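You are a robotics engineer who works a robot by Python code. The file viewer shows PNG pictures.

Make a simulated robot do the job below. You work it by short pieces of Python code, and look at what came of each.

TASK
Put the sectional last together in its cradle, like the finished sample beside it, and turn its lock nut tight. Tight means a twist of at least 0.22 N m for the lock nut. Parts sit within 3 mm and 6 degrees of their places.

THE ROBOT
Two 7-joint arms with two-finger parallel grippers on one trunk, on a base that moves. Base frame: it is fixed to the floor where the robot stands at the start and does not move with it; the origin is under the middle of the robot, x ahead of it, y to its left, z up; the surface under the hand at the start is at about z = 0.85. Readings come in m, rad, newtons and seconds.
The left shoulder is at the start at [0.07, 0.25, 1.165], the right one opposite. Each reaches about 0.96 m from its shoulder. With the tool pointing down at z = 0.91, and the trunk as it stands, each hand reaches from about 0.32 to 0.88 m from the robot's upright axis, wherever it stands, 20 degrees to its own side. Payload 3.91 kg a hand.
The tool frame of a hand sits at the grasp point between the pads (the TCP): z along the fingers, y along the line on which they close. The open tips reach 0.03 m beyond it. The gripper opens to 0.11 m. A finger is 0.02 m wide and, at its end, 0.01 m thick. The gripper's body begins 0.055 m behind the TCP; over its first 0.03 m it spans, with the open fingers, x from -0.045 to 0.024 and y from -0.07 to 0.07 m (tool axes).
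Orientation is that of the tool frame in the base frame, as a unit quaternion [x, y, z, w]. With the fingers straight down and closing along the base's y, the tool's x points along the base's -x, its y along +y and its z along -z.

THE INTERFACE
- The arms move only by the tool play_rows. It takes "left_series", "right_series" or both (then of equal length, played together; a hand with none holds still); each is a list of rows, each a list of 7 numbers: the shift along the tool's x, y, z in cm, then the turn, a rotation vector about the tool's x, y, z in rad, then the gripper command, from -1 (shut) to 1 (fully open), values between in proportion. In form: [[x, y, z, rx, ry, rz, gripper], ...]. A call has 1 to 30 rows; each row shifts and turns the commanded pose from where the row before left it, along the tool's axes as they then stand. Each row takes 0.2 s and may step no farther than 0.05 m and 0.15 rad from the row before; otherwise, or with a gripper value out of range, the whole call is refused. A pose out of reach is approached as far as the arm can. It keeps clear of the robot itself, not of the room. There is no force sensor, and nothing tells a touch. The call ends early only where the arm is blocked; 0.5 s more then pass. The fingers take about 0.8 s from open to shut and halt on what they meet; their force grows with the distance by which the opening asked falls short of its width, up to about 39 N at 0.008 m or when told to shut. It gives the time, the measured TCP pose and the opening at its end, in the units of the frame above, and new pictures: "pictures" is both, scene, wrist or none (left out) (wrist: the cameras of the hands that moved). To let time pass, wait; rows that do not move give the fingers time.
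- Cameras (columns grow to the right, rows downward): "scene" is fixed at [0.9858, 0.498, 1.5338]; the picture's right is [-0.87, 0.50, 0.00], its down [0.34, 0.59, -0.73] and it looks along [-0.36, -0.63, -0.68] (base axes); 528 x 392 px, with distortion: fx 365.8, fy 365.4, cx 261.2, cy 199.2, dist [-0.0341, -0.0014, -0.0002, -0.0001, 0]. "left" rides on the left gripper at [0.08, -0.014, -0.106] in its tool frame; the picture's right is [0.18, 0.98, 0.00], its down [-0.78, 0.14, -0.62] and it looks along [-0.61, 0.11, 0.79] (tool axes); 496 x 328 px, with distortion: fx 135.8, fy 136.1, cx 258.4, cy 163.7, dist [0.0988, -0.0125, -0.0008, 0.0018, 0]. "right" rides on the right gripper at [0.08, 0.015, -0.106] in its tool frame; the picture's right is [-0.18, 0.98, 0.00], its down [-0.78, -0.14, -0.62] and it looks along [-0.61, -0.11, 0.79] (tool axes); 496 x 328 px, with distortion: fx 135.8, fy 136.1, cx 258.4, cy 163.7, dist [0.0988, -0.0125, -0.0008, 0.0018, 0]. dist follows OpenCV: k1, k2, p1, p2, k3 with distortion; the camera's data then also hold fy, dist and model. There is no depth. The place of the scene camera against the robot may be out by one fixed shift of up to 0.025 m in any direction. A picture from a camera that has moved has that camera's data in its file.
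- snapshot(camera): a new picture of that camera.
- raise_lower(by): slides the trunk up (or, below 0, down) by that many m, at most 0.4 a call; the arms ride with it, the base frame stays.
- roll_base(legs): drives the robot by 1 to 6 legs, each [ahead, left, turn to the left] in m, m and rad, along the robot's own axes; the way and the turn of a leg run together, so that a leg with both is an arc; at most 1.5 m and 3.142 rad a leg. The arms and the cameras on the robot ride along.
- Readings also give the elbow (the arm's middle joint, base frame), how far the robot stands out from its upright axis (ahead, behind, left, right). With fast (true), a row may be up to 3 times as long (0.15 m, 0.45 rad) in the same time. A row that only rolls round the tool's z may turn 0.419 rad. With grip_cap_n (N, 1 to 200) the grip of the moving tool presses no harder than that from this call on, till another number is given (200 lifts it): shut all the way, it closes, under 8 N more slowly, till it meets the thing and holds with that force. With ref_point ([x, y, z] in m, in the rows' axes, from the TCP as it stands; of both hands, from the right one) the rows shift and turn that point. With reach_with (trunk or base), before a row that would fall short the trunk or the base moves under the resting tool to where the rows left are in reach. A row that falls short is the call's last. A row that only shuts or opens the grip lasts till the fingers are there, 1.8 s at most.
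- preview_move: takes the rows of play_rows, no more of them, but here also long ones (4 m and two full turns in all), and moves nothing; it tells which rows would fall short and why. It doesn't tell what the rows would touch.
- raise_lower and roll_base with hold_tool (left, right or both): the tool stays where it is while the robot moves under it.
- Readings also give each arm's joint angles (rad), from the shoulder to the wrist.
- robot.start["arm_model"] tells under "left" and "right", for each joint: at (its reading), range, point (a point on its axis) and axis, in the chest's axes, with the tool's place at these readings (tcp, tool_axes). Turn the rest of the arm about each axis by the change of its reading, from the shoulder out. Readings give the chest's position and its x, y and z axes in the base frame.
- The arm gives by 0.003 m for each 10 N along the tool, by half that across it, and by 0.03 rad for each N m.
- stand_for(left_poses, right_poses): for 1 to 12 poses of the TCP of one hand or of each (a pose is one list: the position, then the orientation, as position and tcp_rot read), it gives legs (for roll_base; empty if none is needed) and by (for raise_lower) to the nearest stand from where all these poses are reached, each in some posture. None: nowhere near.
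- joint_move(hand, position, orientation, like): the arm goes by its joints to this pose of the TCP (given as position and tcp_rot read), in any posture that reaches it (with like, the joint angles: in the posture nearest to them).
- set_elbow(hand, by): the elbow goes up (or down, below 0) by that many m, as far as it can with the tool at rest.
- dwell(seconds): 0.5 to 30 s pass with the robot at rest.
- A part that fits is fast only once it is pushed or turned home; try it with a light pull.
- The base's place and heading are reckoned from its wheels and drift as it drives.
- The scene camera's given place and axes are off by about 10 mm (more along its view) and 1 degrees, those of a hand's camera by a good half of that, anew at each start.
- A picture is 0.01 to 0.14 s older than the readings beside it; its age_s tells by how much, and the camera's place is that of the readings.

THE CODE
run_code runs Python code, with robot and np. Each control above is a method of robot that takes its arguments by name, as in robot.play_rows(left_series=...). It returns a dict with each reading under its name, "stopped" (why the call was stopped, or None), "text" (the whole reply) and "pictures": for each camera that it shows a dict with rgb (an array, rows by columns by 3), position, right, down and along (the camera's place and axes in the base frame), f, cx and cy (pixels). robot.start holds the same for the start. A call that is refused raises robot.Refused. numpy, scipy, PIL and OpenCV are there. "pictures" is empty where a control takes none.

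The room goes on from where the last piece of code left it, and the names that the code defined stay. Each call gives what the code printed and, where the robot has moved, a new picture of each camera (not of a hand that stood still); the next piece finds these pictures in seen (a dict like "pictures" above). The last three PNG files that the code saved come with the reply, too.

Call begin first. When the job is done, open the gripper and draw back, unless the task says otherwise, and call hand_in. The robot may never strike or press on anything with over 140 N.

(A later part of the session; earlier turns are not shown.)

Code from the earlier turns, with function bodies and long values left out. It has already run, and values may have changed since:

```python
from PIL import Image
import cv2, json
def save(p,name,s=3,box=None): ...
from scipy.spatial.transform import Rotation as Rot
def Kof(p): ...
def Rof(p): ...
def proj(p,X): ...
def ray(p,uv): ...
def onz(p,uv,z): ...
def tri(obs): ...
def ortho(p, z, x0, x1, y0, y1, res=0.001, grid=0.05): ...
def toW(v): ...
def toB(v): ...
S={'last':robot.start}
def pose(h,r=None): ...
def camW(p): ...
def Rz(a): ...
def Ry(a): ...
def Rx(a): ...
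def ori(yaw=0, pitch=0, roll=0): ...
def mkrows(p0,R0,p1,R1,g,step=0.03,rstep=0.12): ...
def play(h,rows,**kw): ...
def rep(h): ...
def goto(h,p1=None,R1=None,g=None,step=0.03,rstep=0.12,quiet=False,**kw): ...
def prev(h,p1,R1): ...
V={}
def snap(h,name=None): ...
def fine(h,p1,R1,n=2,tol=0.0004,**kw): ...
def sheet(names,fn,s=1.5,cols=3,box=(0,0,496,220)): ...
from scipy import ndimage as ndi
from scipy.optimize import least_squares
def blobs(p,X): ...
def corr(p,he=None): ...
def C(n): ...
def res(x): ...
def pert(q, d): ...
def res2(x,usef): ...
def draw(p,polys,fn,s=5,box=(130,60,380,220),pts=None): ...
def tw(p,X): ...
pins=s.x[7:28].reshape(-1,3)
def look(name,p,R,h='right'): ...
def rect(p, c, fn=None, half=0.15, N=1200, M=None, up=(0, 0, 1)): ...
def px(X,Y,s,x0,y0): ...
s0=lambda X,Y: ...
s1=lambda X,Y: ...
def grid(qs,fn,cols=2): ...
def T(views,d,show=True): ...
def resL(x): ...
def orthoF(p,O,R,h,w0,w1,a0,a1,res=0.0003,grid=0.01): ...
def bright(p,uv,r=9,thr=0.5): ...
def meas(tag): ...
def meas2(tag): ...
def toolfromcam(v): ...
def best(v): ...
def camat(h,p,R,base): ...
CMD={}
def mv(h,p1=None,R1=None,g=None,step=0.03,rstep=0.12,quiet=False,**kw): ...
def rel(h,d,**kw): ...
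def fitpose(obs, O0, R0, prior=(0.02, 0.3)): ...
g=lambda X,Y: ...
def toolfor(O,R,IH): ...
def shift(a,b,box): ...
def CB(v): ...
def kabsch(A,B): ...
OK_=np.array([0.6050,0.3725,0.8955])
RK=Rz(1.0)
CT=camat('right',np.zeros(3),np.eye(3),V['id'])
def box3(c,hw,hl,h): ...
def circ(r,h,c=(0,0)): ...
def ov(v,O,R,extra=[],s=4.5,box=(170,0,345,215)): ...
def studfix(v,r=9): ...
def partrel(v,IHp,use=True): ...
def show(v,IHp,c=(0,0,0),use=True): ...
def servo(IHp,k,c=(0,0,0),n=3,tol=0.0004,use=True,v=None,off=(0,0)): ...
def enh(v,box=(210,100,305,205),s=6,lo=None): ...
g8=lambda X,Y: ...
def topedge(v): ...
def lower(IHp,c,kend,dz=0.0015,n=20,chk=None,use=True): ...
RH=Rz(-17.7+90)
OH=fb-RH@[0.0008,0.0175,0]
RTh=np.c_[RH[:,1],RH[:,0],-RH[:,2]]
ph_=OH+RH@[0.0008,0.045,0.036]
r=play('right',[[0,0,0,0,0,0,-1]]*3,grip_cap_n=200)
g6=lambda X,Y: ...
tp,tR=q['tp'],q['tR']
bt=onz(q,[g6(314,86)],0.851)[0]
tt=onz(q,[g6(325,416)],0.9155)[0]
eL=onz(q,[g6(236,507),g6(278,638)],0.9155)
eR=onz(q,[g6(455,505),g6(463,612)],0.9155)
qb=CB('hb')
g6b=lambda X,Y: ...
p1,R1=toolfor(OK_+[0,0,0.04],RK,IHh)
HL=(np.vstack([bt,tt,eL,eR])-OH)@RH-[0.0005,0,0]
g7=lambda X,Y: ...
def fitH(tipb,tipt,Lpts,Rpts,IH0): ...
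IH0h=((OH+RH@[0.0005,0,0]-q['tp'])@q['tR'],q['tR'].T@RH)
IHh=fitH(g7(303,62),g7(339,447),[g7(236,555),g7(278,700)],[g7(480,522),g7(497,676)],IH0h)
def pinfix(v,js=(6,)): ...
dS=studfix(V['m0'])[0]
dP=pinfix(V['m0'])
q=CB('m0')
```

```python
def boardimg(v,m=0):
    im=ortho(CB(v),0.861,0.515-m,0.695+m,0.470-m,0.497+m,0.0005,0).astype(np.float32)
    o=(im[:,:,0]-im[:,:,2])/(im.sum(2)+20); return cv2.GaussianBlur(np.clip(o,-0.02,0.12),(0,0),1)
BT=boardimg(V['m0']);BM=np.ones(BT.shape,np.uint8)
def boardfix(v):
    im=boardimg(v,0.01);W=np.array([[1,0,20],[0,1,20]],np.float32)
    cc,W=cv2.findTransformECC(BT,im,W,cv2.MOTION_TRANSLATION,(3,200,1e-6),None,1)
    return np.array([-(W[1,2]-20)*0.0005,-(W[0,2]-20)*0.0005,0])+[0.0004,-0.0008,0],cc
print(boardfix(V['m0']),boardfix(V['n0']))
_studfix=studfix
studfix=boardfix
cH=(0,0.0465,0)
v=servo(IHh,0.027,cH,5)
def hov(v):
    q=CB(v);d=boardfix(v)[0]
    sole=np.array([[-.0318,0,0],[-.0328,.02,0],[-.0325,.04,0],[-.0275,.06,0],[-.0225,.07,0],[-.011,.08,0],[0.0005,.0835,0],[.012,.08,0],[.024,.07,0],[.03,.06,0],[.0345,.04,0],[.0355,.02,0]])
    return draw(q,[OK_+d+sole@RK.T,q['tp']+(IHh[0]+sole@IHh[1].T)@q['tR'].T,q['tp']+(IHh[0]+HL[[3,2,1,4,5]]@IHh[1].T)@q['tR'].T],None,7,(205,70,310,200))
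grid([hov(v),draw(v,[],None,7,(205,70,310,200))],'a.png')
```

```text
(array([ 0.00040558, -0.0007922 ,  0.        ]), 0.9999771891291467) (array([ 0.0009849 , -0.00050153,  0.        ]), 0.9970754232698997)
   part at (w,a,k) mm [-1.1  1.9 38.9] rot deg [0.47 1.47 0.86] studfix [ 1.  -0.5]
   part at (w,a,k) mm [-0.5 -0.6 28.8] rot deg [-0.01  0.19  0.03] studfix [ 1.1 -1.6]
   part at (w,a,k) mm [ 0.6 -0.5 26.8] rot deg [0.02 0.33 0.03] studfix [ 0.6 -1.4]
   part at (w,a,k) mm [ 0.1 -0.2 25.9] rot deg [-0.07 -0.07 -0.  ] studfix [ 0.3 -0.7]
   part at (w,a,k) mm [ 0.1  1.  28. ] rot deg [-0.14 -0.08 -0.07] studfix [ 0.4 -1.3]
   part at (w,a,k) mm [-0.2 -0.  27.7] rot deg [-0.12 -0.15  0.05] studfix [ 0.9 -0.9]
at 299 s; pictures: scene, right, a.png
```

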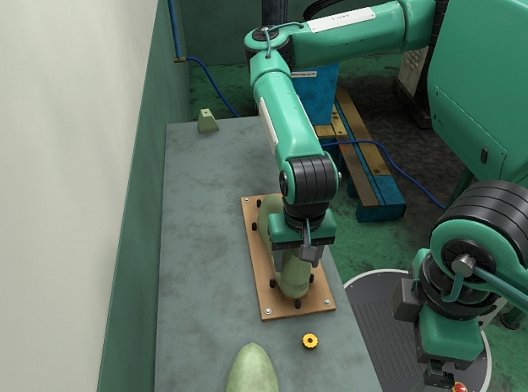

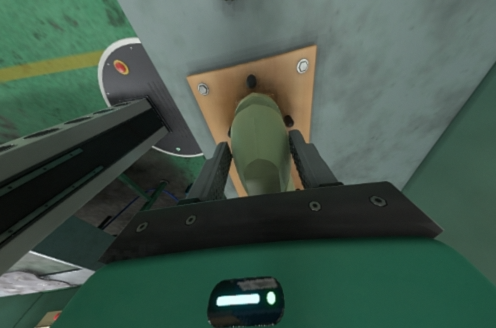

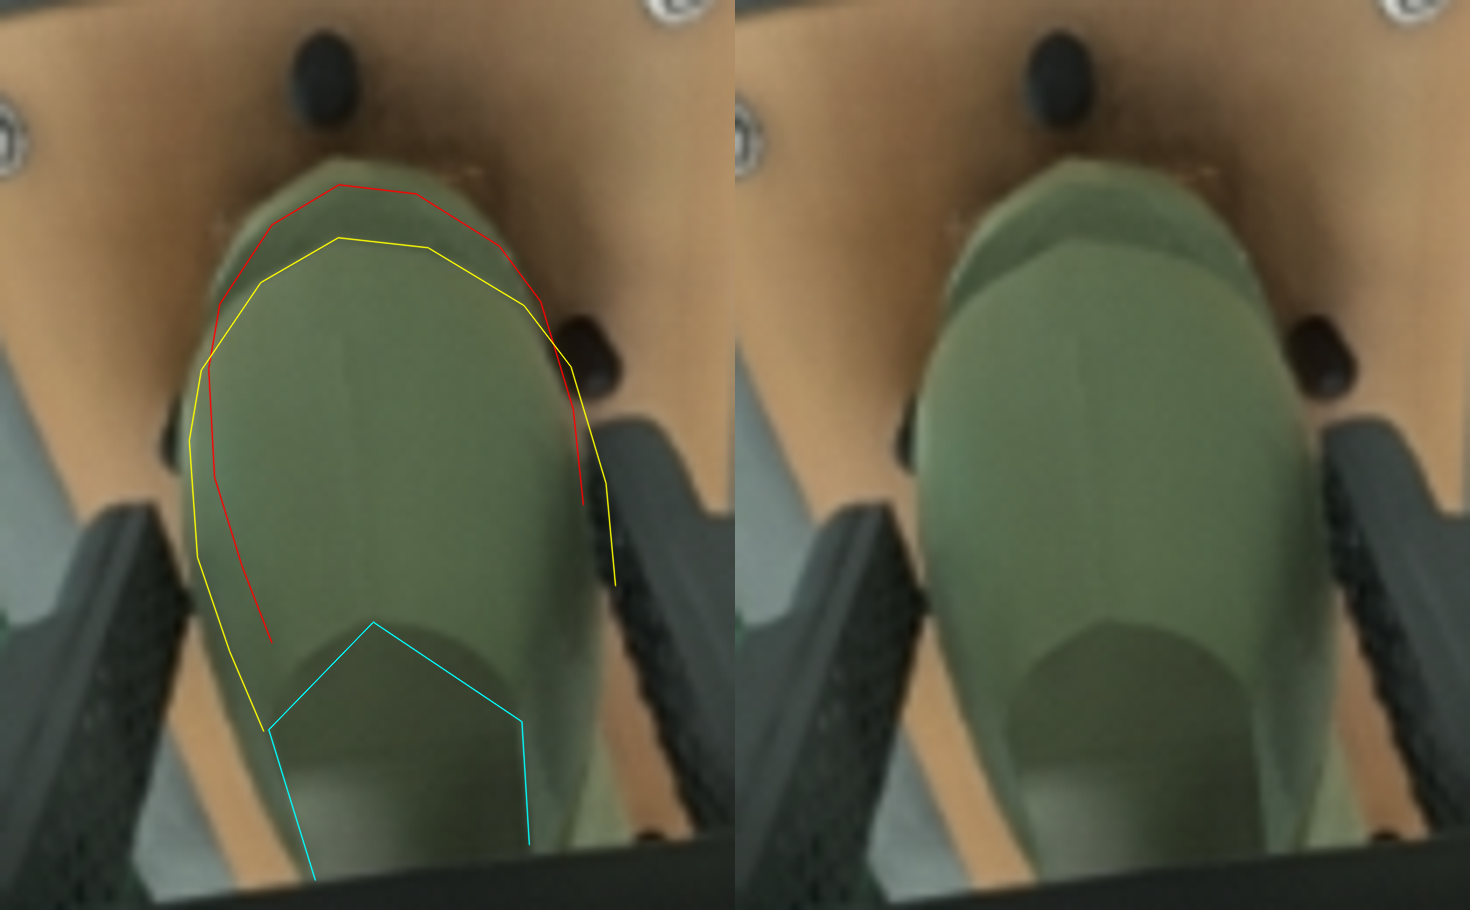

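```python
def heeltop(v):
    g=cv2.GaussianBlur(v['rgb'][:,:,1].astype(np.float32),(0,0),0.6)
    prof=np.mean([ndi.map_coordinates(g,[np.arange(150,168,0.1),np.full(180,x)],order=3) for x in range(256,266)],0)
    return round(float(150+0.1*np.argmin(np.gradient(prof))),1)
print(heeltop(v))
v=lower(IHh,cH,0.010,chk=heeltop)
grid([hov(v),draw(v,[],None,7,(205,70,310,200))],'a.png')
```

```text
158.6
   part at (w,a,k) mm [ 0.5 -0.1 25.3] rot deg [ 0.19 -0.06  0.09] studfix [ 1.2 -0.4]
      lag -1.0 158.6 0.0613
   part at (w,a,k) mm [ 0.3 -1.  24.8] rot deg [ 0.3  -0.08 -0.02] studfix [ 1.  -1.6]
      lag -0.0 158.5 0.0613
   part at (w,a,k) mm [ 0.3 -0.8 23.1] rot deg [ 0.4  -0.16  0.  ] studfix [ 1.5 -0.4]
      lag -0.3 158.6 0.0613
   part at (w,a,k) mm [ 0.4 -0.2 22.6] rot deg [ 0.35 -0.06 -0.07] studfix [ 0.7 -1.3]
      lag 0.8 159.0 0.0612
   part at (w,a,k) mm [ 1.1  0.1 19.8] rot deg [ 0.37 -0.21  0.02] studfix [ 0.8 -1.1]
      lag -0.5 162.2 0.0612
at 302 s; pictures: scene, right, a.png
```

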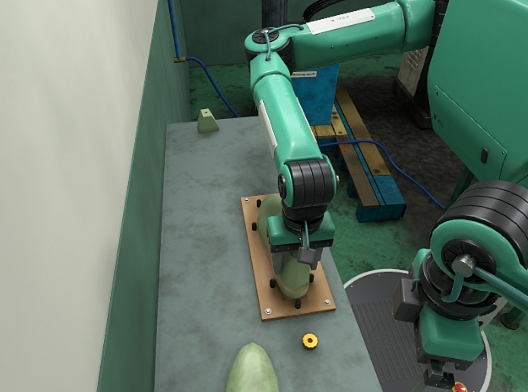

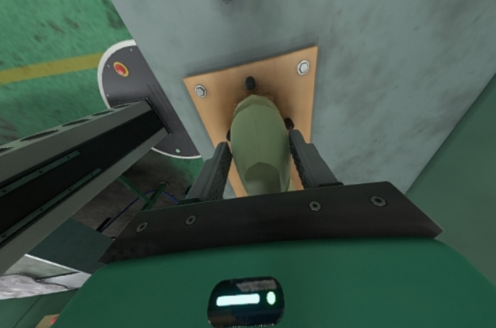

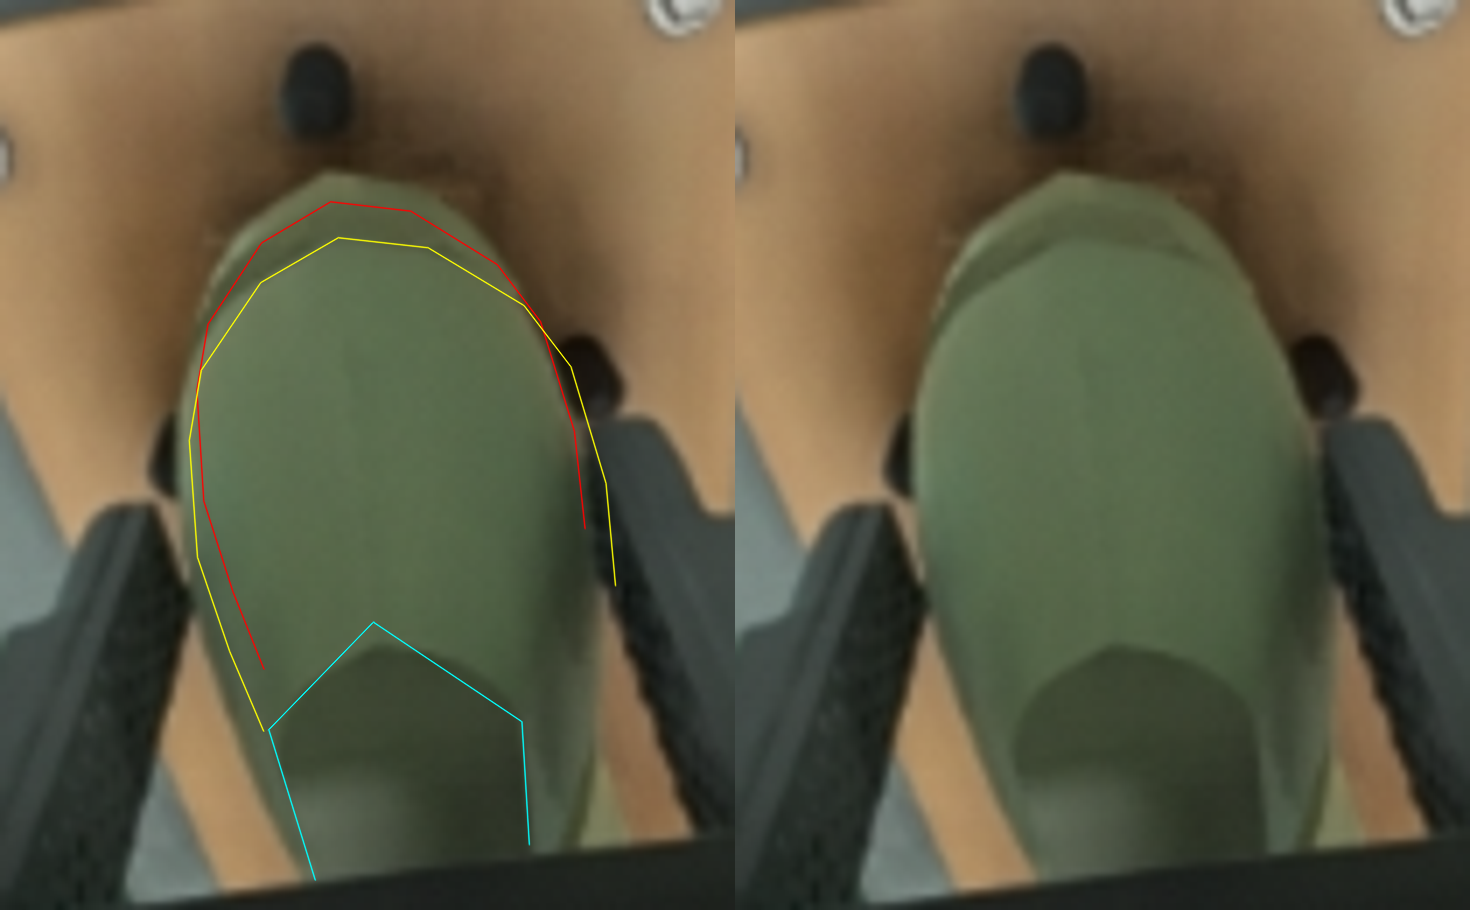

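```python
v=rel('right',[0,0,0.008],step=0.004);V['n1']=v;print(heeltop(v))
grid([enh(v,(210,95,305,200),7),enh(V['hd'],(210,95,305,200),7)],'a.png')
grid([orthoF(CB(n),OK_,RK,0.0,-0.045,0.045,0.0,0.095,0.00016,0.01) for n in('k0','m0','k3')],'b.png',3)
```

```text
right cmd [0.604  0.4173 0.9613] err mm [-0.9 -0.3 -0.3] mrad [-1.5 -2.2  4.4] open 0.0612 q7 0.051
162.3
at 303 s; pictures: scene, right, a.png, b.png
```

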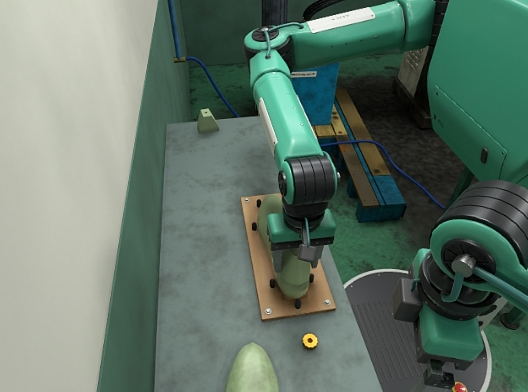

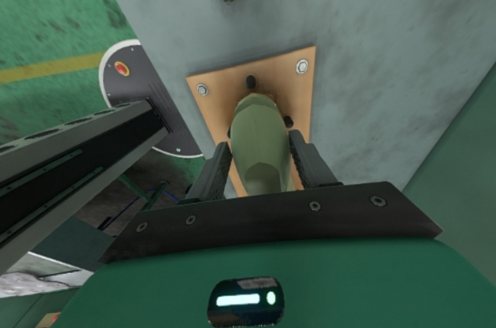

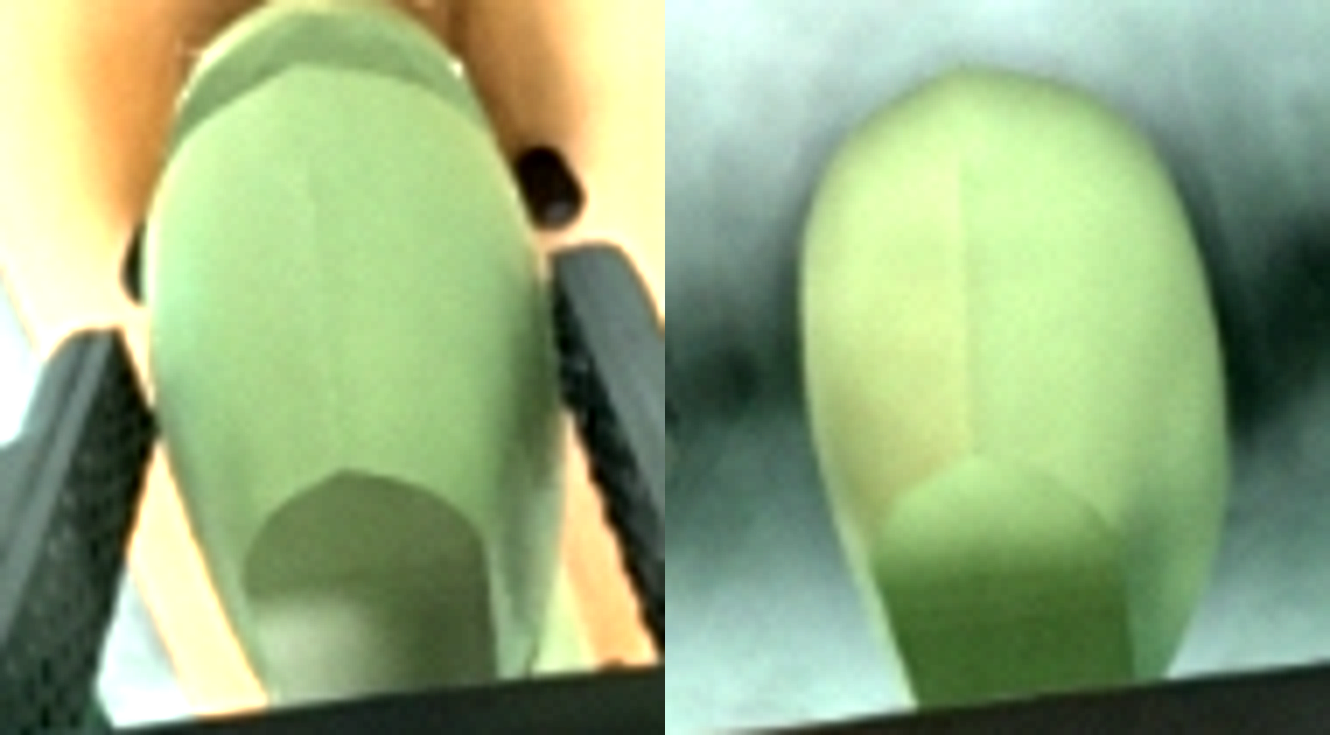

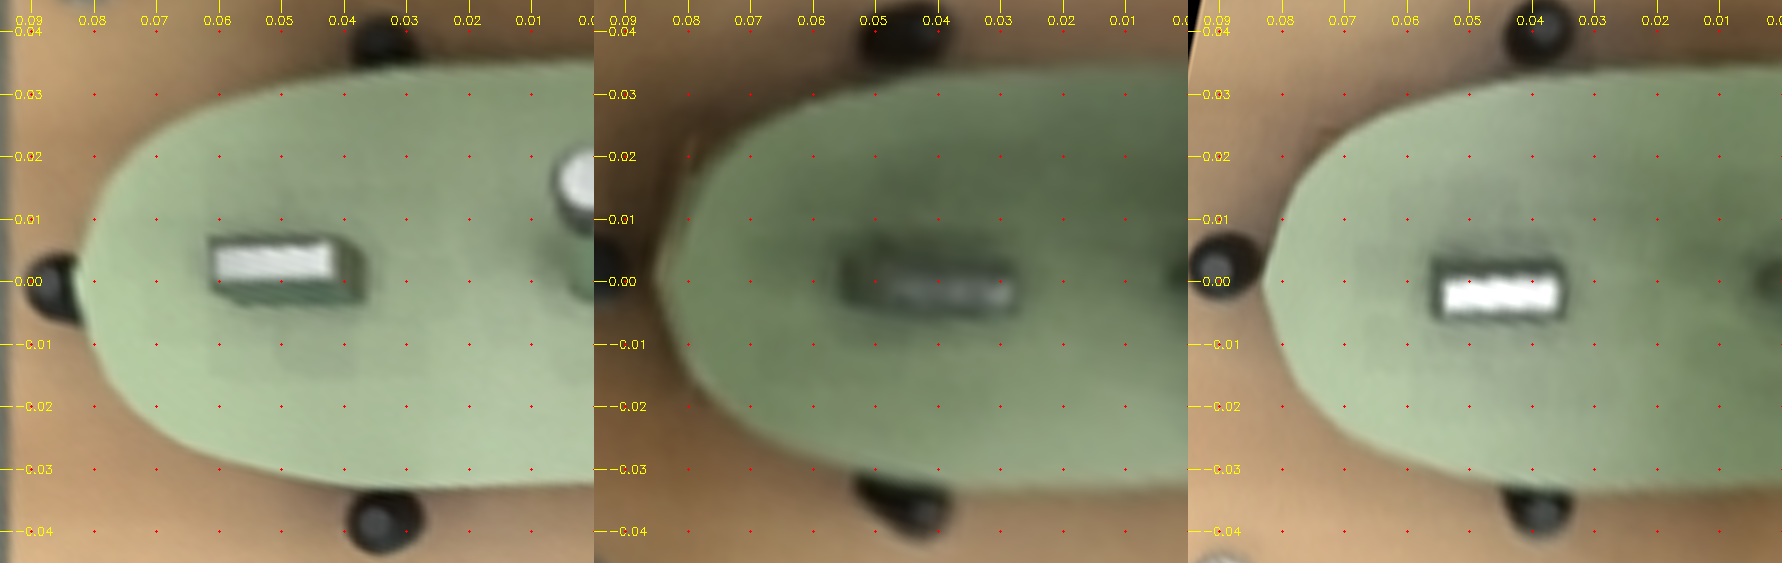

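```python
fp=onz(CT,[g7(110,328),g7(553,252),g7(158,415)],0.03);print('finger corners',np.round(fp,4),'mid y',fp[:2,1].mean())
IHh=fitH(g7(301,62),g7(343,469),[g7(245,580)],[g7(484,545),g7(497,678)],IHh)
print('block axis at contact in tool',np.round(IHh[0]+IHh[1]@[0.0004,0.037,0.006],4),'tip',np.round(IHh[0]+IHh[1]@HL[0],4))
v=servo(IHh,0.026,cH,5,off=(-0.0006,-0.0003))
print(heeltop(v))
```

```text
finger corners [[ 0.0095 -0.0332  0.03  ]
 [ 0.0095  0.0323  0.03  ]
 [-0.0068 -0.0309  0.03  ]] mid y -0.0004784886963181967
[ 0.   0.3 -0.4 -0.2  1.  -1.7  0.5  0.1  0.2  1.2 -0.   1.4 -0.2] [0.4 0.4 2.4] [-0.04  2.33 -0.34]
block axis at contact in tool [-0.0082  0.0023  0.0333] tip [0.0385 0.0018 0.0371]
   part at (w,a,k) mm [ 0.8  0.3 26.7] rot deg [ 2.61 -0.19  0.35] studfix [ 0.9 -0.8]
   part at (w,a,k) mm [ 0.4 -0.4 27.7] rot deg [ 0.66  0.18 -0.12] studfix [ 0.8 -0.5]
   part at (w,a,k) mm [-1.2 -0.2 25.1] rot deg [ 0.04 -0.2  -0.13] studfix [ 1.1 -0.4]
   part at (w,a,k) mm [-1.1 -0.6 26. ] rot deg [-0.12  0.22  0.17] studfix [ 0.9 -0.4]
   part at (w,a,k) mm [-0.  -0.8 26.1] rot deg [-0.05  0.16  0.21] studfix [ 0.6 -1. ]
   part at (w,a,k) mm [-0.3 -0.4 26.2] rot deg [-0.16 -0.22 -0.29] studfix [ 1.2 -0.4]
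162.1
at 306 s; pictures: scene
```

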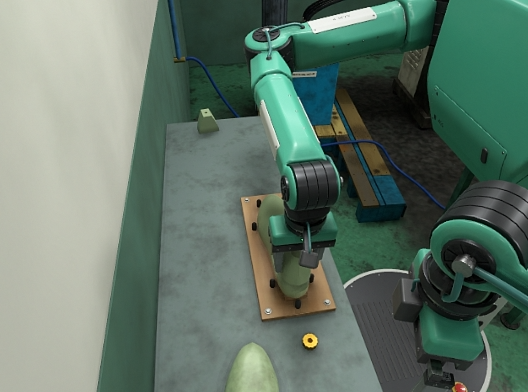

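```python
v=servo(IHh,0.025,cH,3,off=(0.0002,0.0))
v=lower(IHh,cH,0.012,dz=0.001,chk=heeltop)
```

```text
part at (w,a,k) mm [-0.3 -0.4 26.2] rot deg [-0.16 -0.22 -0.29] studfix [ 1.2 -0.4]
   part at (w,a,k) mm [ 0.3 -0.2 23.7] rot deg [ 0.23 -0.29  0.14] studfix [ 1.1 -1.1]
   part at (w,a,k) mm [-0.5  1.4 25.6] rot deg [0.29 0.32 0.25] studfix [ 1.  -1.1]
   part at (w,a,k) mm [-0.1 -0.3 25.8] rot deg [-0.34 -0.07 -0.26] studfix [ 0.9 -0.7]
   part at (w,a,k) mm [-0.  -0.6 25.6] rot deg [-0.36 -0.06 -0.24] studfix [ 0.9 -0.7]
      lag 0.6 161.8 0.0612
   part at (w,a,k) mm [-0.4 -1.3 24.7] rot deg [-0.4   0.01 -0.24] studfix [ 1.2 -0.2]
      lag 0.6 161.8 0.0612
   part at (w,a,k) mm [-0.5 -1.3 23. ] rot deg [-0.34 -0.02 -0.33] studfix [ 0.3 -1.5]
      lag -0.1 162.6 0.0612
   part at (w,a,k) mm [ 0.4 -1.  21.6] rot deg [-0.24 -0.04 -0.25] studfix [ 0.8 -0.6]
      lag -0.4 164.7 0.061
at 309 s; pictures: scene, right
```

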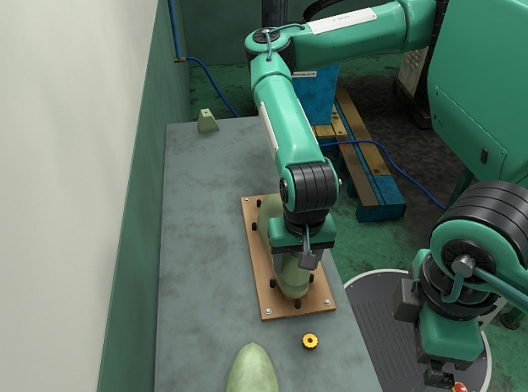

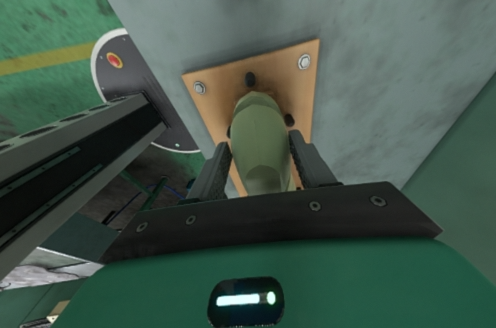

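```python
rel('right',[0,0,0.02],step=0.005)
V['n2']=mv('right',[0.61,0.40,1.16],step=0.012);print(heeltop(V['n2']))
Rl=ori(-90,100);pb=np.array([0.61,0.40,1.124])
ang=np.radians(42);pl=pb-Rl@(np.array([0.08,-0.014,-0.106])+0.18*np.array([-np.sin(ang),0.06,np.cos(ang)]));print(pl)
mv('left',[0.58,0.64,1.08],ori(-90,20))
prev('left',pl+[0,0.10,0],Rl)
```

```text
right cmd [0.6033 0.4186 0.9754] err mm [-0.5 -1.1 -0.3] mrad [-4.2  0.5  1.7] open 0.061 q7 0.066
right cmd [0.61 0.4  1.16] err mm [-0.8 -0.6  2. ] mrad [-2.8 -0.7  3. ] open 0.061 q7 0.051
164.5
[0.6132     0.4203213  1.07934939]
left cmd [0.58 0.64 1.08] err mm [-1.8 -0.2 -0.8] mrad [-1.3 -2.6 -0.7] open 0.1101 q7 -0.846
every row is in reach
at 317 s; pictures: scene, right, left
```

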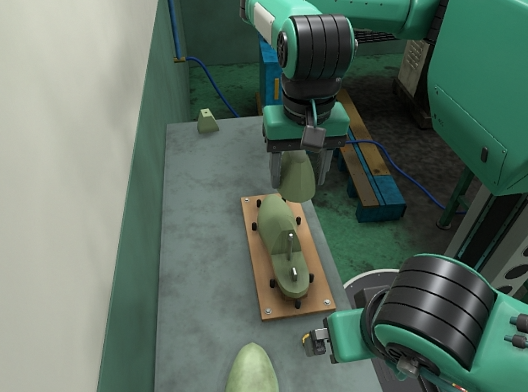

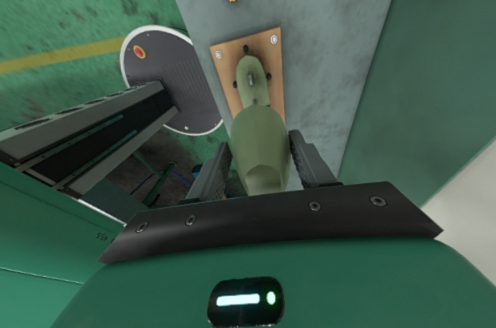

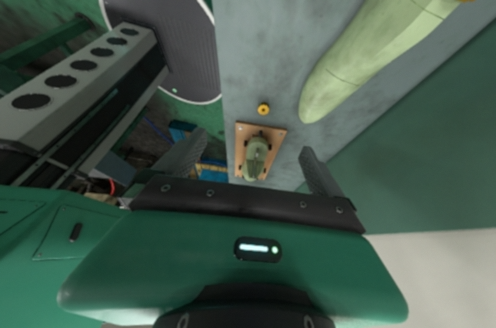

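```python
mv('left',pl+[0,0.12,0],Rl);print(toW(S['last']['left_elbow']),S['last']['left_joint angles'])
V['u0']=mv('left',pl+[0,0.05,0],Rl,step=0.015)
V['u1']=mv('left',pl+[0,0.005,0],Rl,step=0.012)
V['n3']=snap('right')
tp,tR=best(V['n3']);Ob=tp+tR@IHh[0];Rb=tR@IHh[1]
a=rect(CB('u1'),Ob+Rb@[0,0.05,0],None,0.06,700,700);b=rect(CB('u0'),Ob+Rb@[0,0.05,0],None,0.06,700,700)
grid([a,b],'a.png')
```

```text
left cmd [0.6132 0.5403 1.0793] err mm [-1.8  1.1 -1.5] mrad [-6.2 -6.6 10.4] open 0.1101 q7 -1.761
[0.27857193 0.8974785  1.0833    ] [0.375, 1.056, -0.646, 1.838, 2.868, -1.063, -1.761]
left cmd [0.6132 0.4703 1.0793] err mm [-1.6  1.7 -0.6] mrad [-2.4 -4.3  8.5] open 0.1101 q7 -1.492
left cmd [0.6132 0.4253 1.0793] err mm [-0.8 -0.  -0.8] mrad [-4.5 -4.2  8.6] open 0.1101 q7 -1.449
at 322 s; pictures: scene, left, a.png
```

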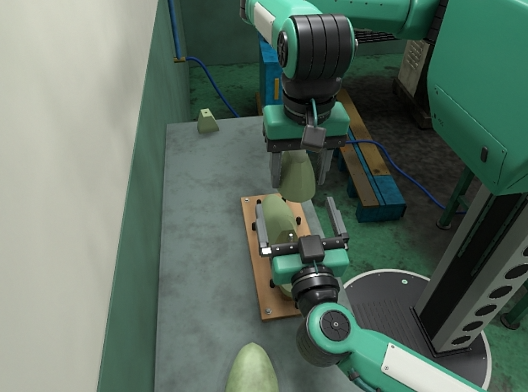

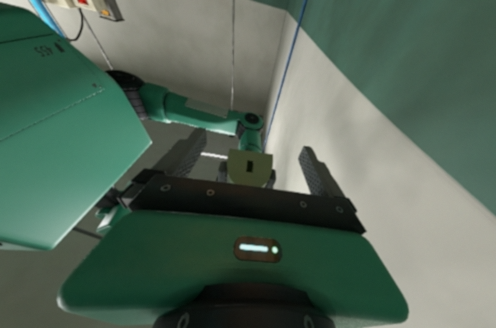

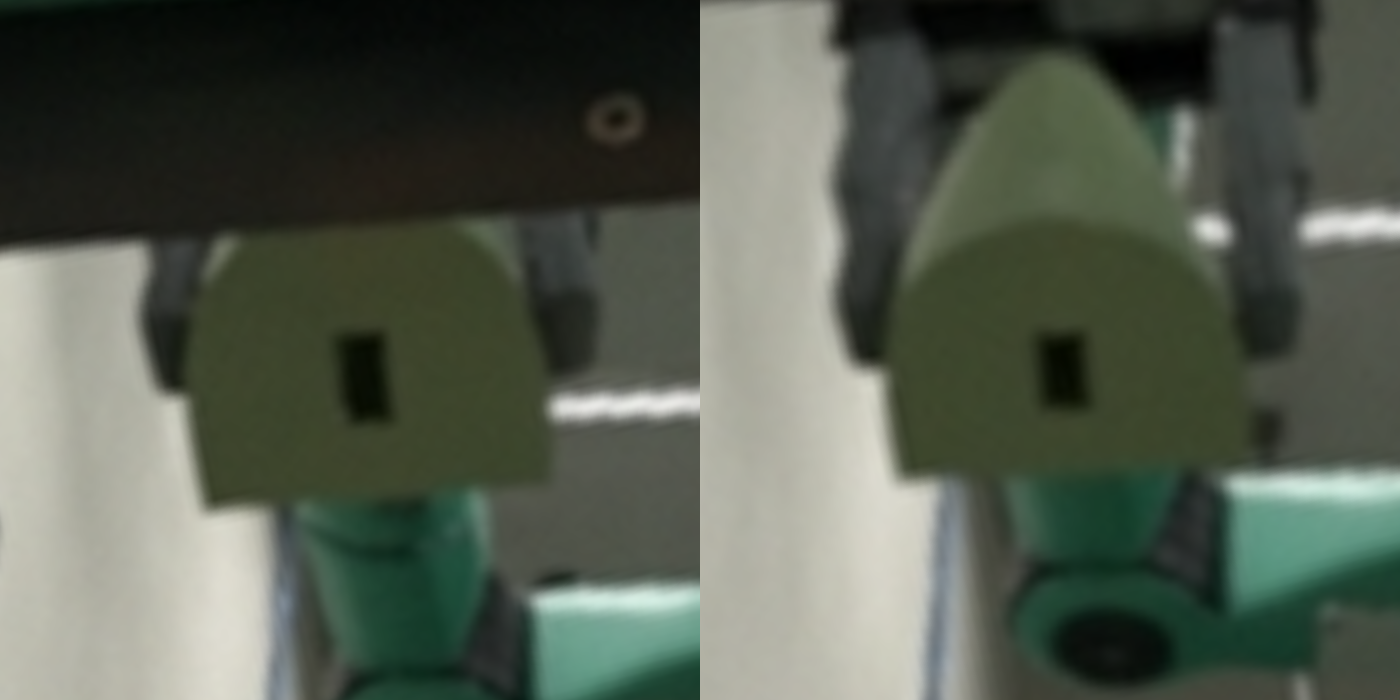

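```python
V['u2']=mv('left',pl+[0,0.025,0],Rl,step=0.012)
def br(im,g=2.2): return np.clip(im.astype(float)*g,0,255).astype(np.uint8)
def bq(n):
    q=dict(CB(n));q['rgb']=br(q['rgb']);return q
grid([orthoF(bq(n),Ob,Rb,0.0,-0.05,0.05,0.0,0.095,0.00016,0.01) for n in('u0','u2','u1')],'a.png',3)
grid([enh(V['n3'],(210,95,305,200),7)],'b.png',1)
```

```text
left cmd [0.6132 0.4453 1.0793] err mm [-1.5  0.8  0.4] mrad [-4.6 -5.7  8.7] open 0.1101 q7 -1.457
at 323 s; pictures: scene, left, a.png, b.png
```

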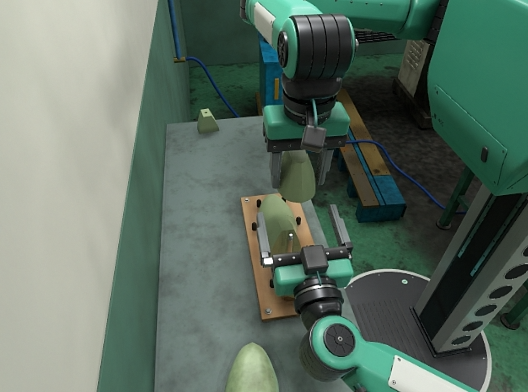

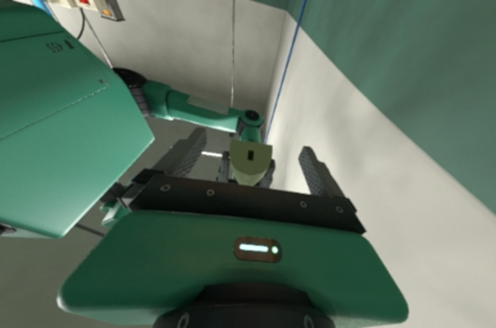

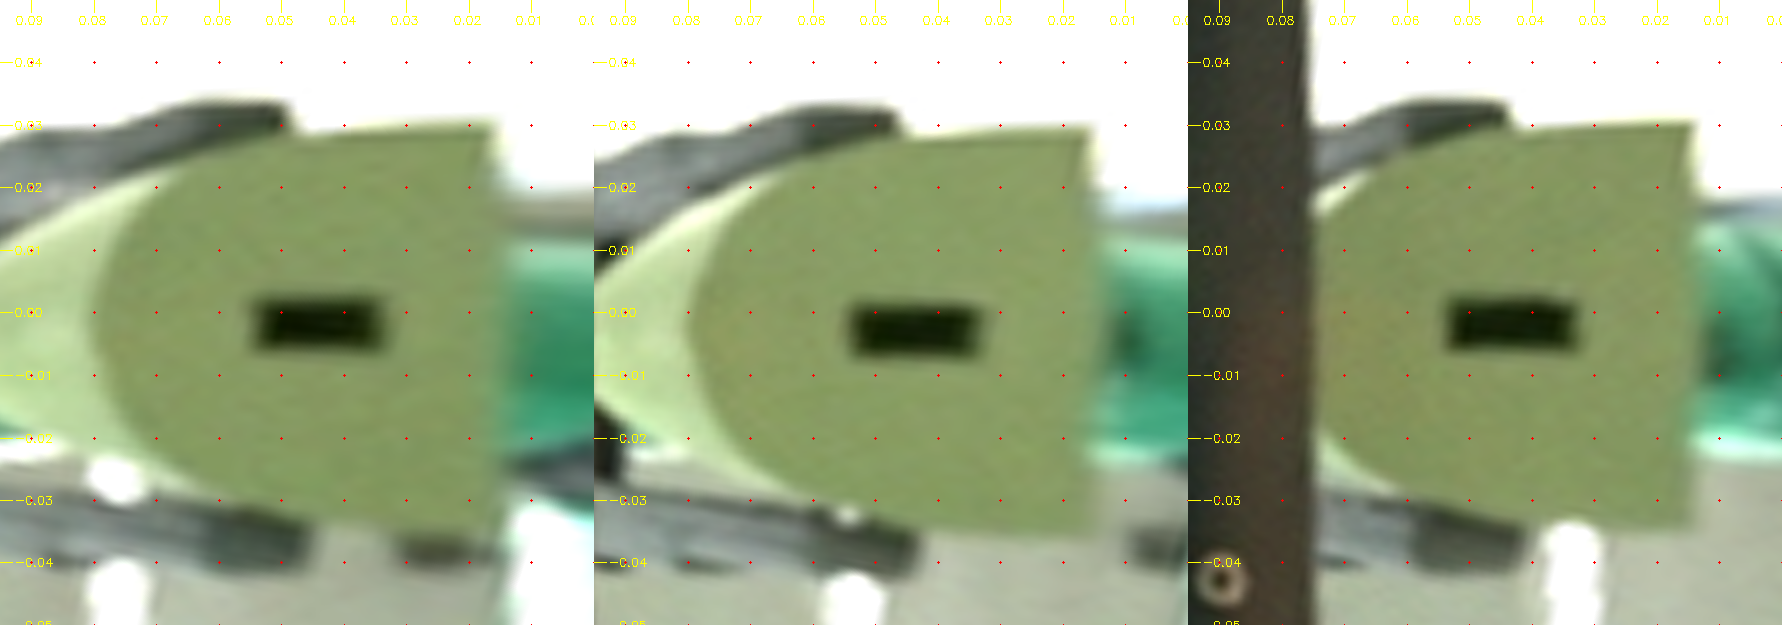

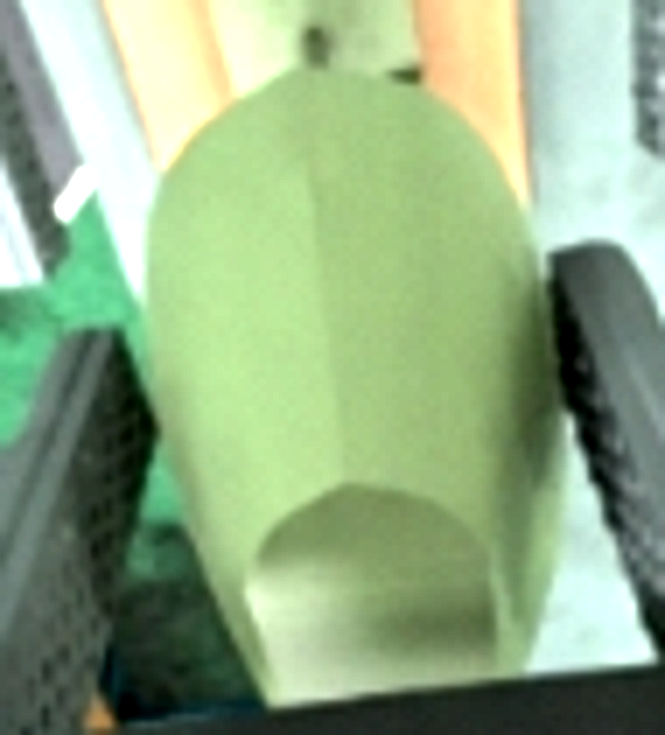

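```python
mv('left',pl+[0,0.14,0],Rl,step=0.02)
mv('left',[0.58,0.64,1.08],ori(-90,20))
mv('left',[0.52,0.66,1.10],ori(-30,0));print(toW(S['last']['left_elbow']),S['last']['left_joint angles'])
old=IHh
IHh=fitH(g7(301,62),g7(346,484),[g7(246,592)],[g7(490,555),g7(497,678)],IHh)
print('socket in tool old/new',np.round(old[0]+old[1]@cH,4),np.round(IHh[0]+IHh[1]@cH,4))
p1,R1=toolfor(OK_+[0.002,0,0.10],RK,IHh);mv('right',p1+[0,0.004,0],R1,step=0.012)
p1,R1=toolfor(OK_+[0.002,0,0.032],RK,IHh);v=mv('right',p1,R1,step=0.008);print(heeltop(v))
v=servo(IHh,0.027,cH,4,off=(0.0013,0.0));print(heeltop(v))
```

```text
left cmd [0.6132 0.5603 1.0793] err mm [-0.2  2.3 -1.4] mrad [-3.7 -6.1  9.9] open 0.1101 q7 -1.463
left cmd [0.58 0.64 1.08] err mm [-0.8  1.4 -0.4] mrad [-6.3 -5.7 10.2] open 0.1101 q7 -0.801
left cmd [0.52 0.66 1.1 ] err mm [-3.  -0.3 -1.5] mrad [ 1.1 -5.2  8. ] open 0.1101 q7 0.424
[0.28633438 0.93464628 1.1875    ] [0.754, 1.274, -0.586, 2.349, 1.536, -1.85, 0.424]
[ 0.   0.2 -0.1 -0.1 -0.1 -0.1  0.1  0.3  0.  -0.2  0.   0.8  0.1] [ 0.5 -0.1  0.8] [0.04 1.41 0.13]
socket in tool old/new [0.0016 0.0017 0.0389] [0.002  0.0017 0.0385]
right cmd [0.6035 0.4237 1.034 ] err mm [-1.  -0.8  1.5] mrad [0.7 1.5 2.6] open 0.061 q7 0.068
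right cmd [0.6035 0.4197 0.966 ] err mm [-0.7 -1.4  0.6] mrad [ 0.9 -0.2  2.5] open 0.061 q7 0.056
163.5
   part at (w,a,k) mm [ 0.  -0.2 32.6] rot deg [ 0.05 -0.01  0.14] studfix [ 1.3 -1.1]
   part at (w,a,k) mm [ 1.9 -0.2 27.8] rot deg [-0.01  0.01  0.09] studfix [ 0.6 -1.3]
   part at (w,a,k) mm [ 0.9  0.1 26.7] rot deg [0.02 0.08 0.14] studfix [ 1.9 -0.5]
163.4
at 336 s; pictures: scene, right, left
```

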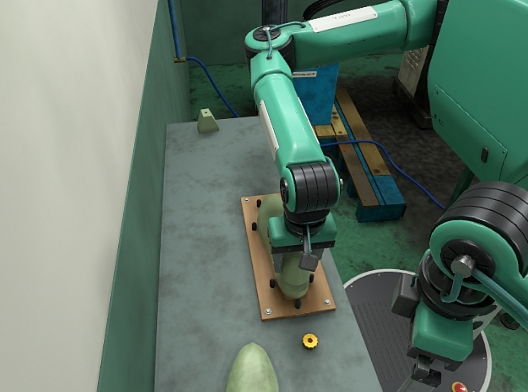

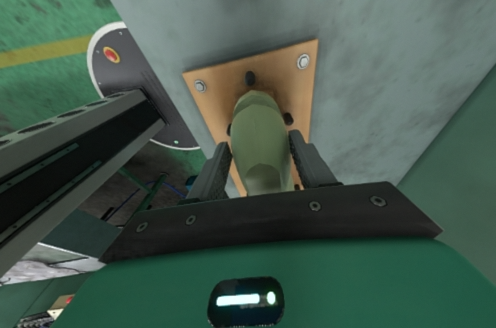

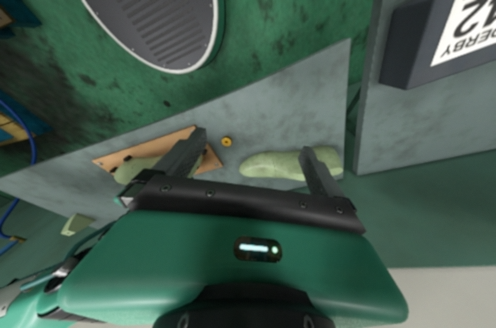

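```python
rel('right',[0.0003,0.0007,-0.001],quiet=True)
v=lower(IHh,cH,0.012,dz=0.001,chk=heeltop)
```

```text
part at (w,a,k) mm [ 0.9  0.4 24.7] rot deg [ 0.04 -0.02  0.04] studfix [ 1.4 -0.6]
      lag -1.4 163.3 0.061
   part at (w,a,k) mm [ 0.9  0.4 24.6] rot deg [ 0.05 -0.04  0.04] studfix [ 1.4 -0.6]
      lag -0.4 163.3 0.061
   part at (w,a,k) mm [ 0.9  0.7 23.5] rot deg [-0.05  0.09  0.16] studfix [ 1.5 -1. ]
      lag -0.5 163.2 0.061
   part at (w,a,k) mm [ 0.9  0.8 23.5] rot deg [-0.03  0.07  0.16] studfix [ 1.6 -0.9]
      lag 0.5 163.2 0.061
   part at (w,a,k) mm [ 0.6  1.  21.1] rot deg [-0.08  0.03  0.06] studfix [ 1.3 -1.2]
      lag -0.9 163.1 0.061
   part at (w,a,k) mm [ 0.5  1.  19.3] rot deg [0.03 0.07 0.04] studfix [1.1 0.5]
      lag -1.7 163.1 0.061
   part at (w,a,k) mm [ 0.5  1.  19.2] rot deg [0.05 0.05 0.05] studfix [1.  0.5]
      lag -0.8 163.0 0.061
   part at (w,a,k) mm [ 0.5  1.2 17.3] rot deg [-0.01  0.1   0.09] studfix [1.5 0.1]
      lag -1.8 162.9 0.061
   part at (w,a,k) mm [ 1.2  0.5 17.5] rot deg [0.11 0.12 0.18] studfix [ 0.6 -0.9]
      lag -0.6 162.8 0.061
   part at (w,a,k) mm [ 1.   0.6 16.7] rot deg [0.06 0.09 0.09] studfix [ 1.2 -0.5]
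      lag -0.3 162.8 0.061
   part at (w,a,k) mm [ 0.7  0.8 15.5] rot deg [0.02 0.08 0.19] studfix [1.9 0.4]
      lag -0.5 162.8 0.061
   part at (w,a,k) mm [ 0.7  0.9 13.8] rot deg [-0.03  0.08  0.14] studfix [ 1.3 -0.9]
      lag -1.2 162.9 0.061
   part at (w,a,k) mm [ 0.7  1.5 12.9] rot deg [-0.01 -0.    0.09] studfix [ 0.7 -0.7]
      lag -1.1 157.7 0.061
at 343 s; pictures: scene, right
```

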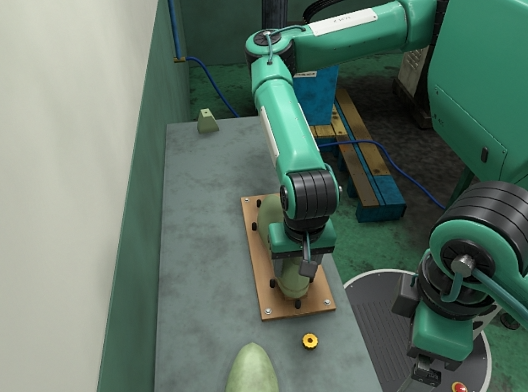

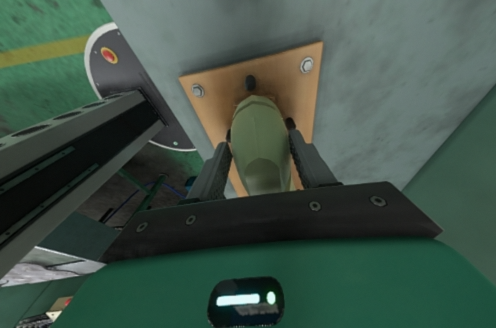

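```python
grid([enh(v,(210,85,305,200),7),enh(V['n0'],(210,85,305,200),7)],'a.png')
print(heeltop(snap('right')))
```

```text
157.7
at 343 s; pictures: a.png
```

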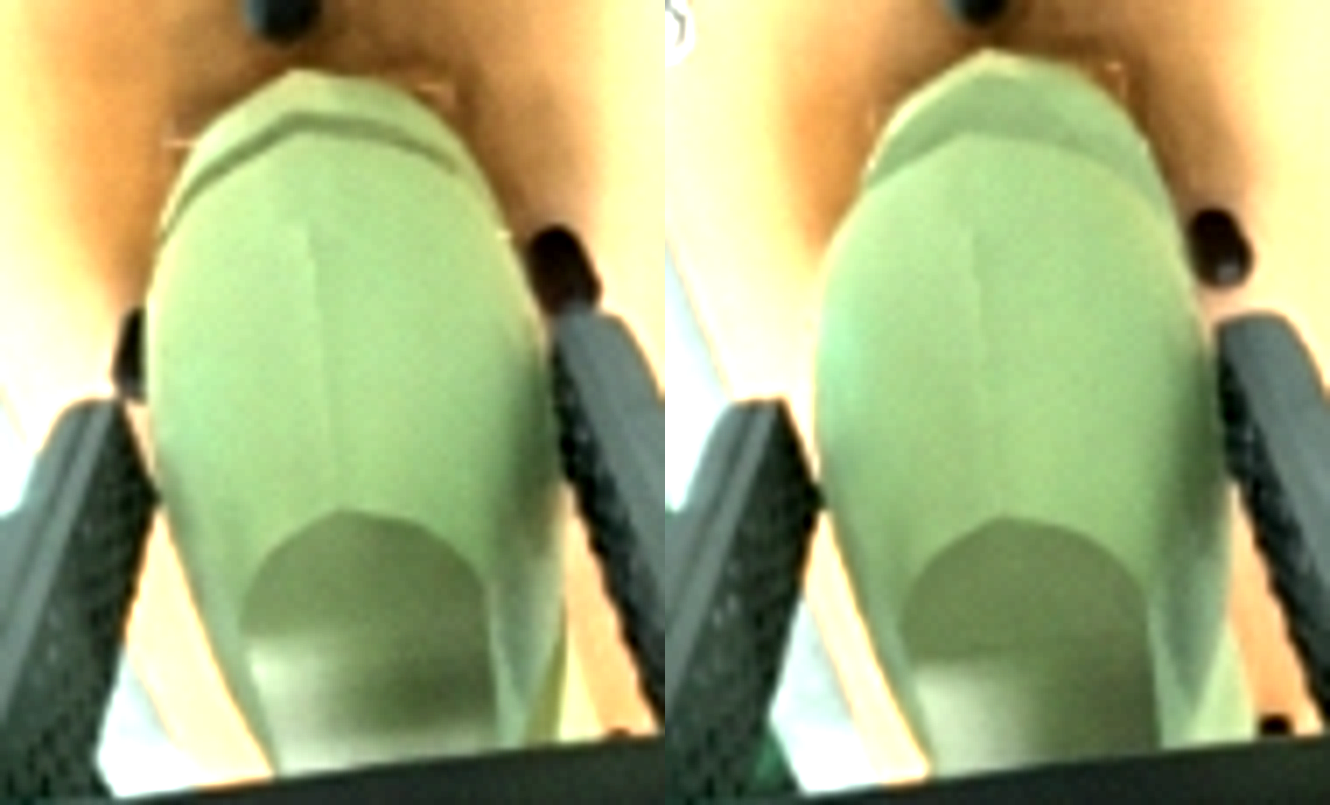

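```python
IHh=fitH(g7(300,62),g7(341,439),[g7(238,552)],[g7(484,520),g7(496,678)],IHh)
ec,r=show(v,IHh,cH)
p0,R0=CMD['right'];dR=Rot.from_rotvec(-RK@(r*[1,0,0])).as_matrix();piv=p0+R0@(IHh[0]+IHh[1]@np.array([0,0.0465,0.004]))
v=mv('right',piv+dR@(p0-piv),dR@R0,rstep=0.015);show(v,IHh,cH);print(heeltop(v))
v=lower(IHh,cH,-0.003,dz=0.0015,chk=heeltop,n=14)
```

```text
[ 0.1 -0.4 -0.6  0.3 -0.  -0.8  0.1 -0.6 -0.4  0.6  0.2 -2.1  0. ] [-0.9 -0.4 -1.8] [ 0.39 -3.68  0.02]
   part at (w,a,k) mm [ 0.3  0.7 11.8] rot deg [-3.69  0.42 -0.04] studfix [ 0.7 -0.7]
right cmd [0.6044 0.4185 0.9462] err mm [-1.2 -0.6  1.2] mrad [-8.3 -0.6  5.4] open 0.061 q7 0.049
   part at (w,a,k) mm [ 0.8  0.9 12.3] rot deg [-0.5  0.4 -0. ] studfix [ 0.5 -1.5]
157.6
   part at (w,a,k) mm [ 0.7  1.1 10.3] rot deg [-0.45  0.44  0.07] studfix [ 1.2 -1. ]
      lag -0.9 157.6 0.061
   part at (w,a,k) mm [1.2 1.3 8.6] rot deg [-0.49  0.45  0.07] studfix [ 1.3 -1.1]
      lag -1.2 157.6 0.061
   part at (w,a,k) mm [1.  1.2 7.1] rot deg [-0.38  0.42  0.09] studfix [ 0.2 -1.1]
      lag -1.2 157.6 0.061
   part at (w,a,k) mm [0.7 1.2 5.1] rot deg [-0.08  0.4   0.04] studfix [ 0.9 -0.8]
      lag -1.6 157.6 0.061
   part at (w,a,k) mm [1.4 1.2 2.9] rot deg [-0.02  0.46  0.07] studfix [ 1.  -0.9]
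      lag -2.3 157.6 0.061
   part at (w,a,k) mm [1.3 1.2 2.8] rot deg [-0.02  0.43  0.07] studfix [ 1.  -0.9]
      lag -0.9 157.6 0.061
   part at (w,a,k) mm [1.1 1.2 1.2] rot deg [-0.07  0.4   0.09] studfix [ 0.9 -1. ]
      lag -1.0 157.6 0.061
   part at (w,a,k) mm [1.1 1.3 1.3] rot deg [-0.04  0.32  0.01] studfix [ 1.4 -0.8]
      lag 0.6 159.5 0.0611
at 348 s; pictures: scene, right
```

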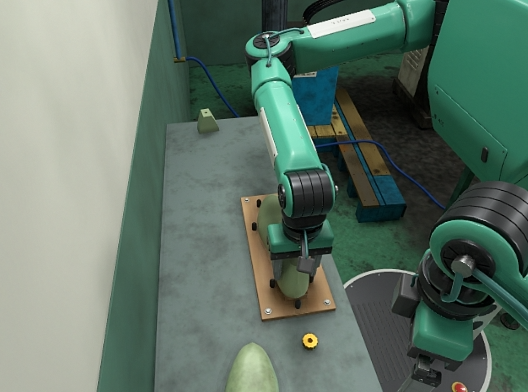

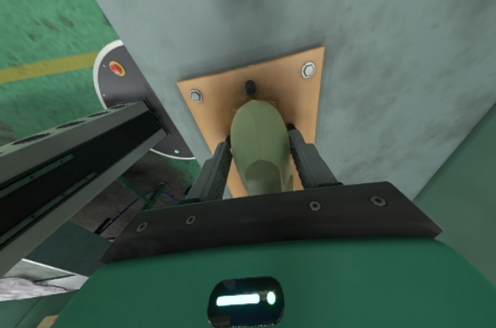

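```python
v=rel('right',[0,0,-0.0015],quiet=True);show(v,IHh,cH);print(heeltop(v))
rel('right',[0,0,0.002],quiet=True)
play('right',[[0,0,0,0,0,0,0.3]]);play('right',[[0,0,0,0,0,0,0.7]])
rel('right',[0,0,0.10],step=0.015)
studfix=_studfix
V['p0']=mv('right',[0.61,0.35,1.03],ori(-89),g=1)
V['p1']=mv('right',[0.66,0.36,1.03],ori(0))
V['p2']=mv('right',[0.60,0.36,1.03],ori(0,22))
PV=[rect(CB(n),[0.606,0.375,0.93],None,0.085,750,700) for n in('p0','p1','p2')]
grid(PV+[rect(corr(snap('scene')),[0.606,0.36,0.93],None,0.12,750,700)],'a.png')
print([studfix(V[n],12)[0] for n in('p0','p1')])
```

```text
part at (w,a,k) mm [1.1 1.3 1.2] rot deg [-0.06  0.18 -0.  ] studfix [ 1.3 -0.8]
159.5
right cmd [0.6044 0.4185 1.0347] err mm [-0.7 -0.1  1.8] mrad [-1.1 -0.7  5.5] open 0.0935 q7 0.059
right cmd [0.61 0.35 1.03] err mm [0.9 0.4 1.7] mrad [-2.4 -1.7  3. ] open 0.1099 q7 0.003
right cmd [0.66 0.36 1.03] err mm [-0.7  0.3  1.5] mrad [-4.5  0.7  2.8] open 0.1099 q7 -1.674
right cmd [0.6  0.36 1.03] err mm [-0.2 -0.8  2.9] mrad [0.9 2.  0.6] open 0.1099 q7 -1.272
[array([-0.01418426, -0.00844045,  0.        ]), array([0.00012677, 0.00014297, 0.        ])]
at 357 s; pictures: scene, right, a.png
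```

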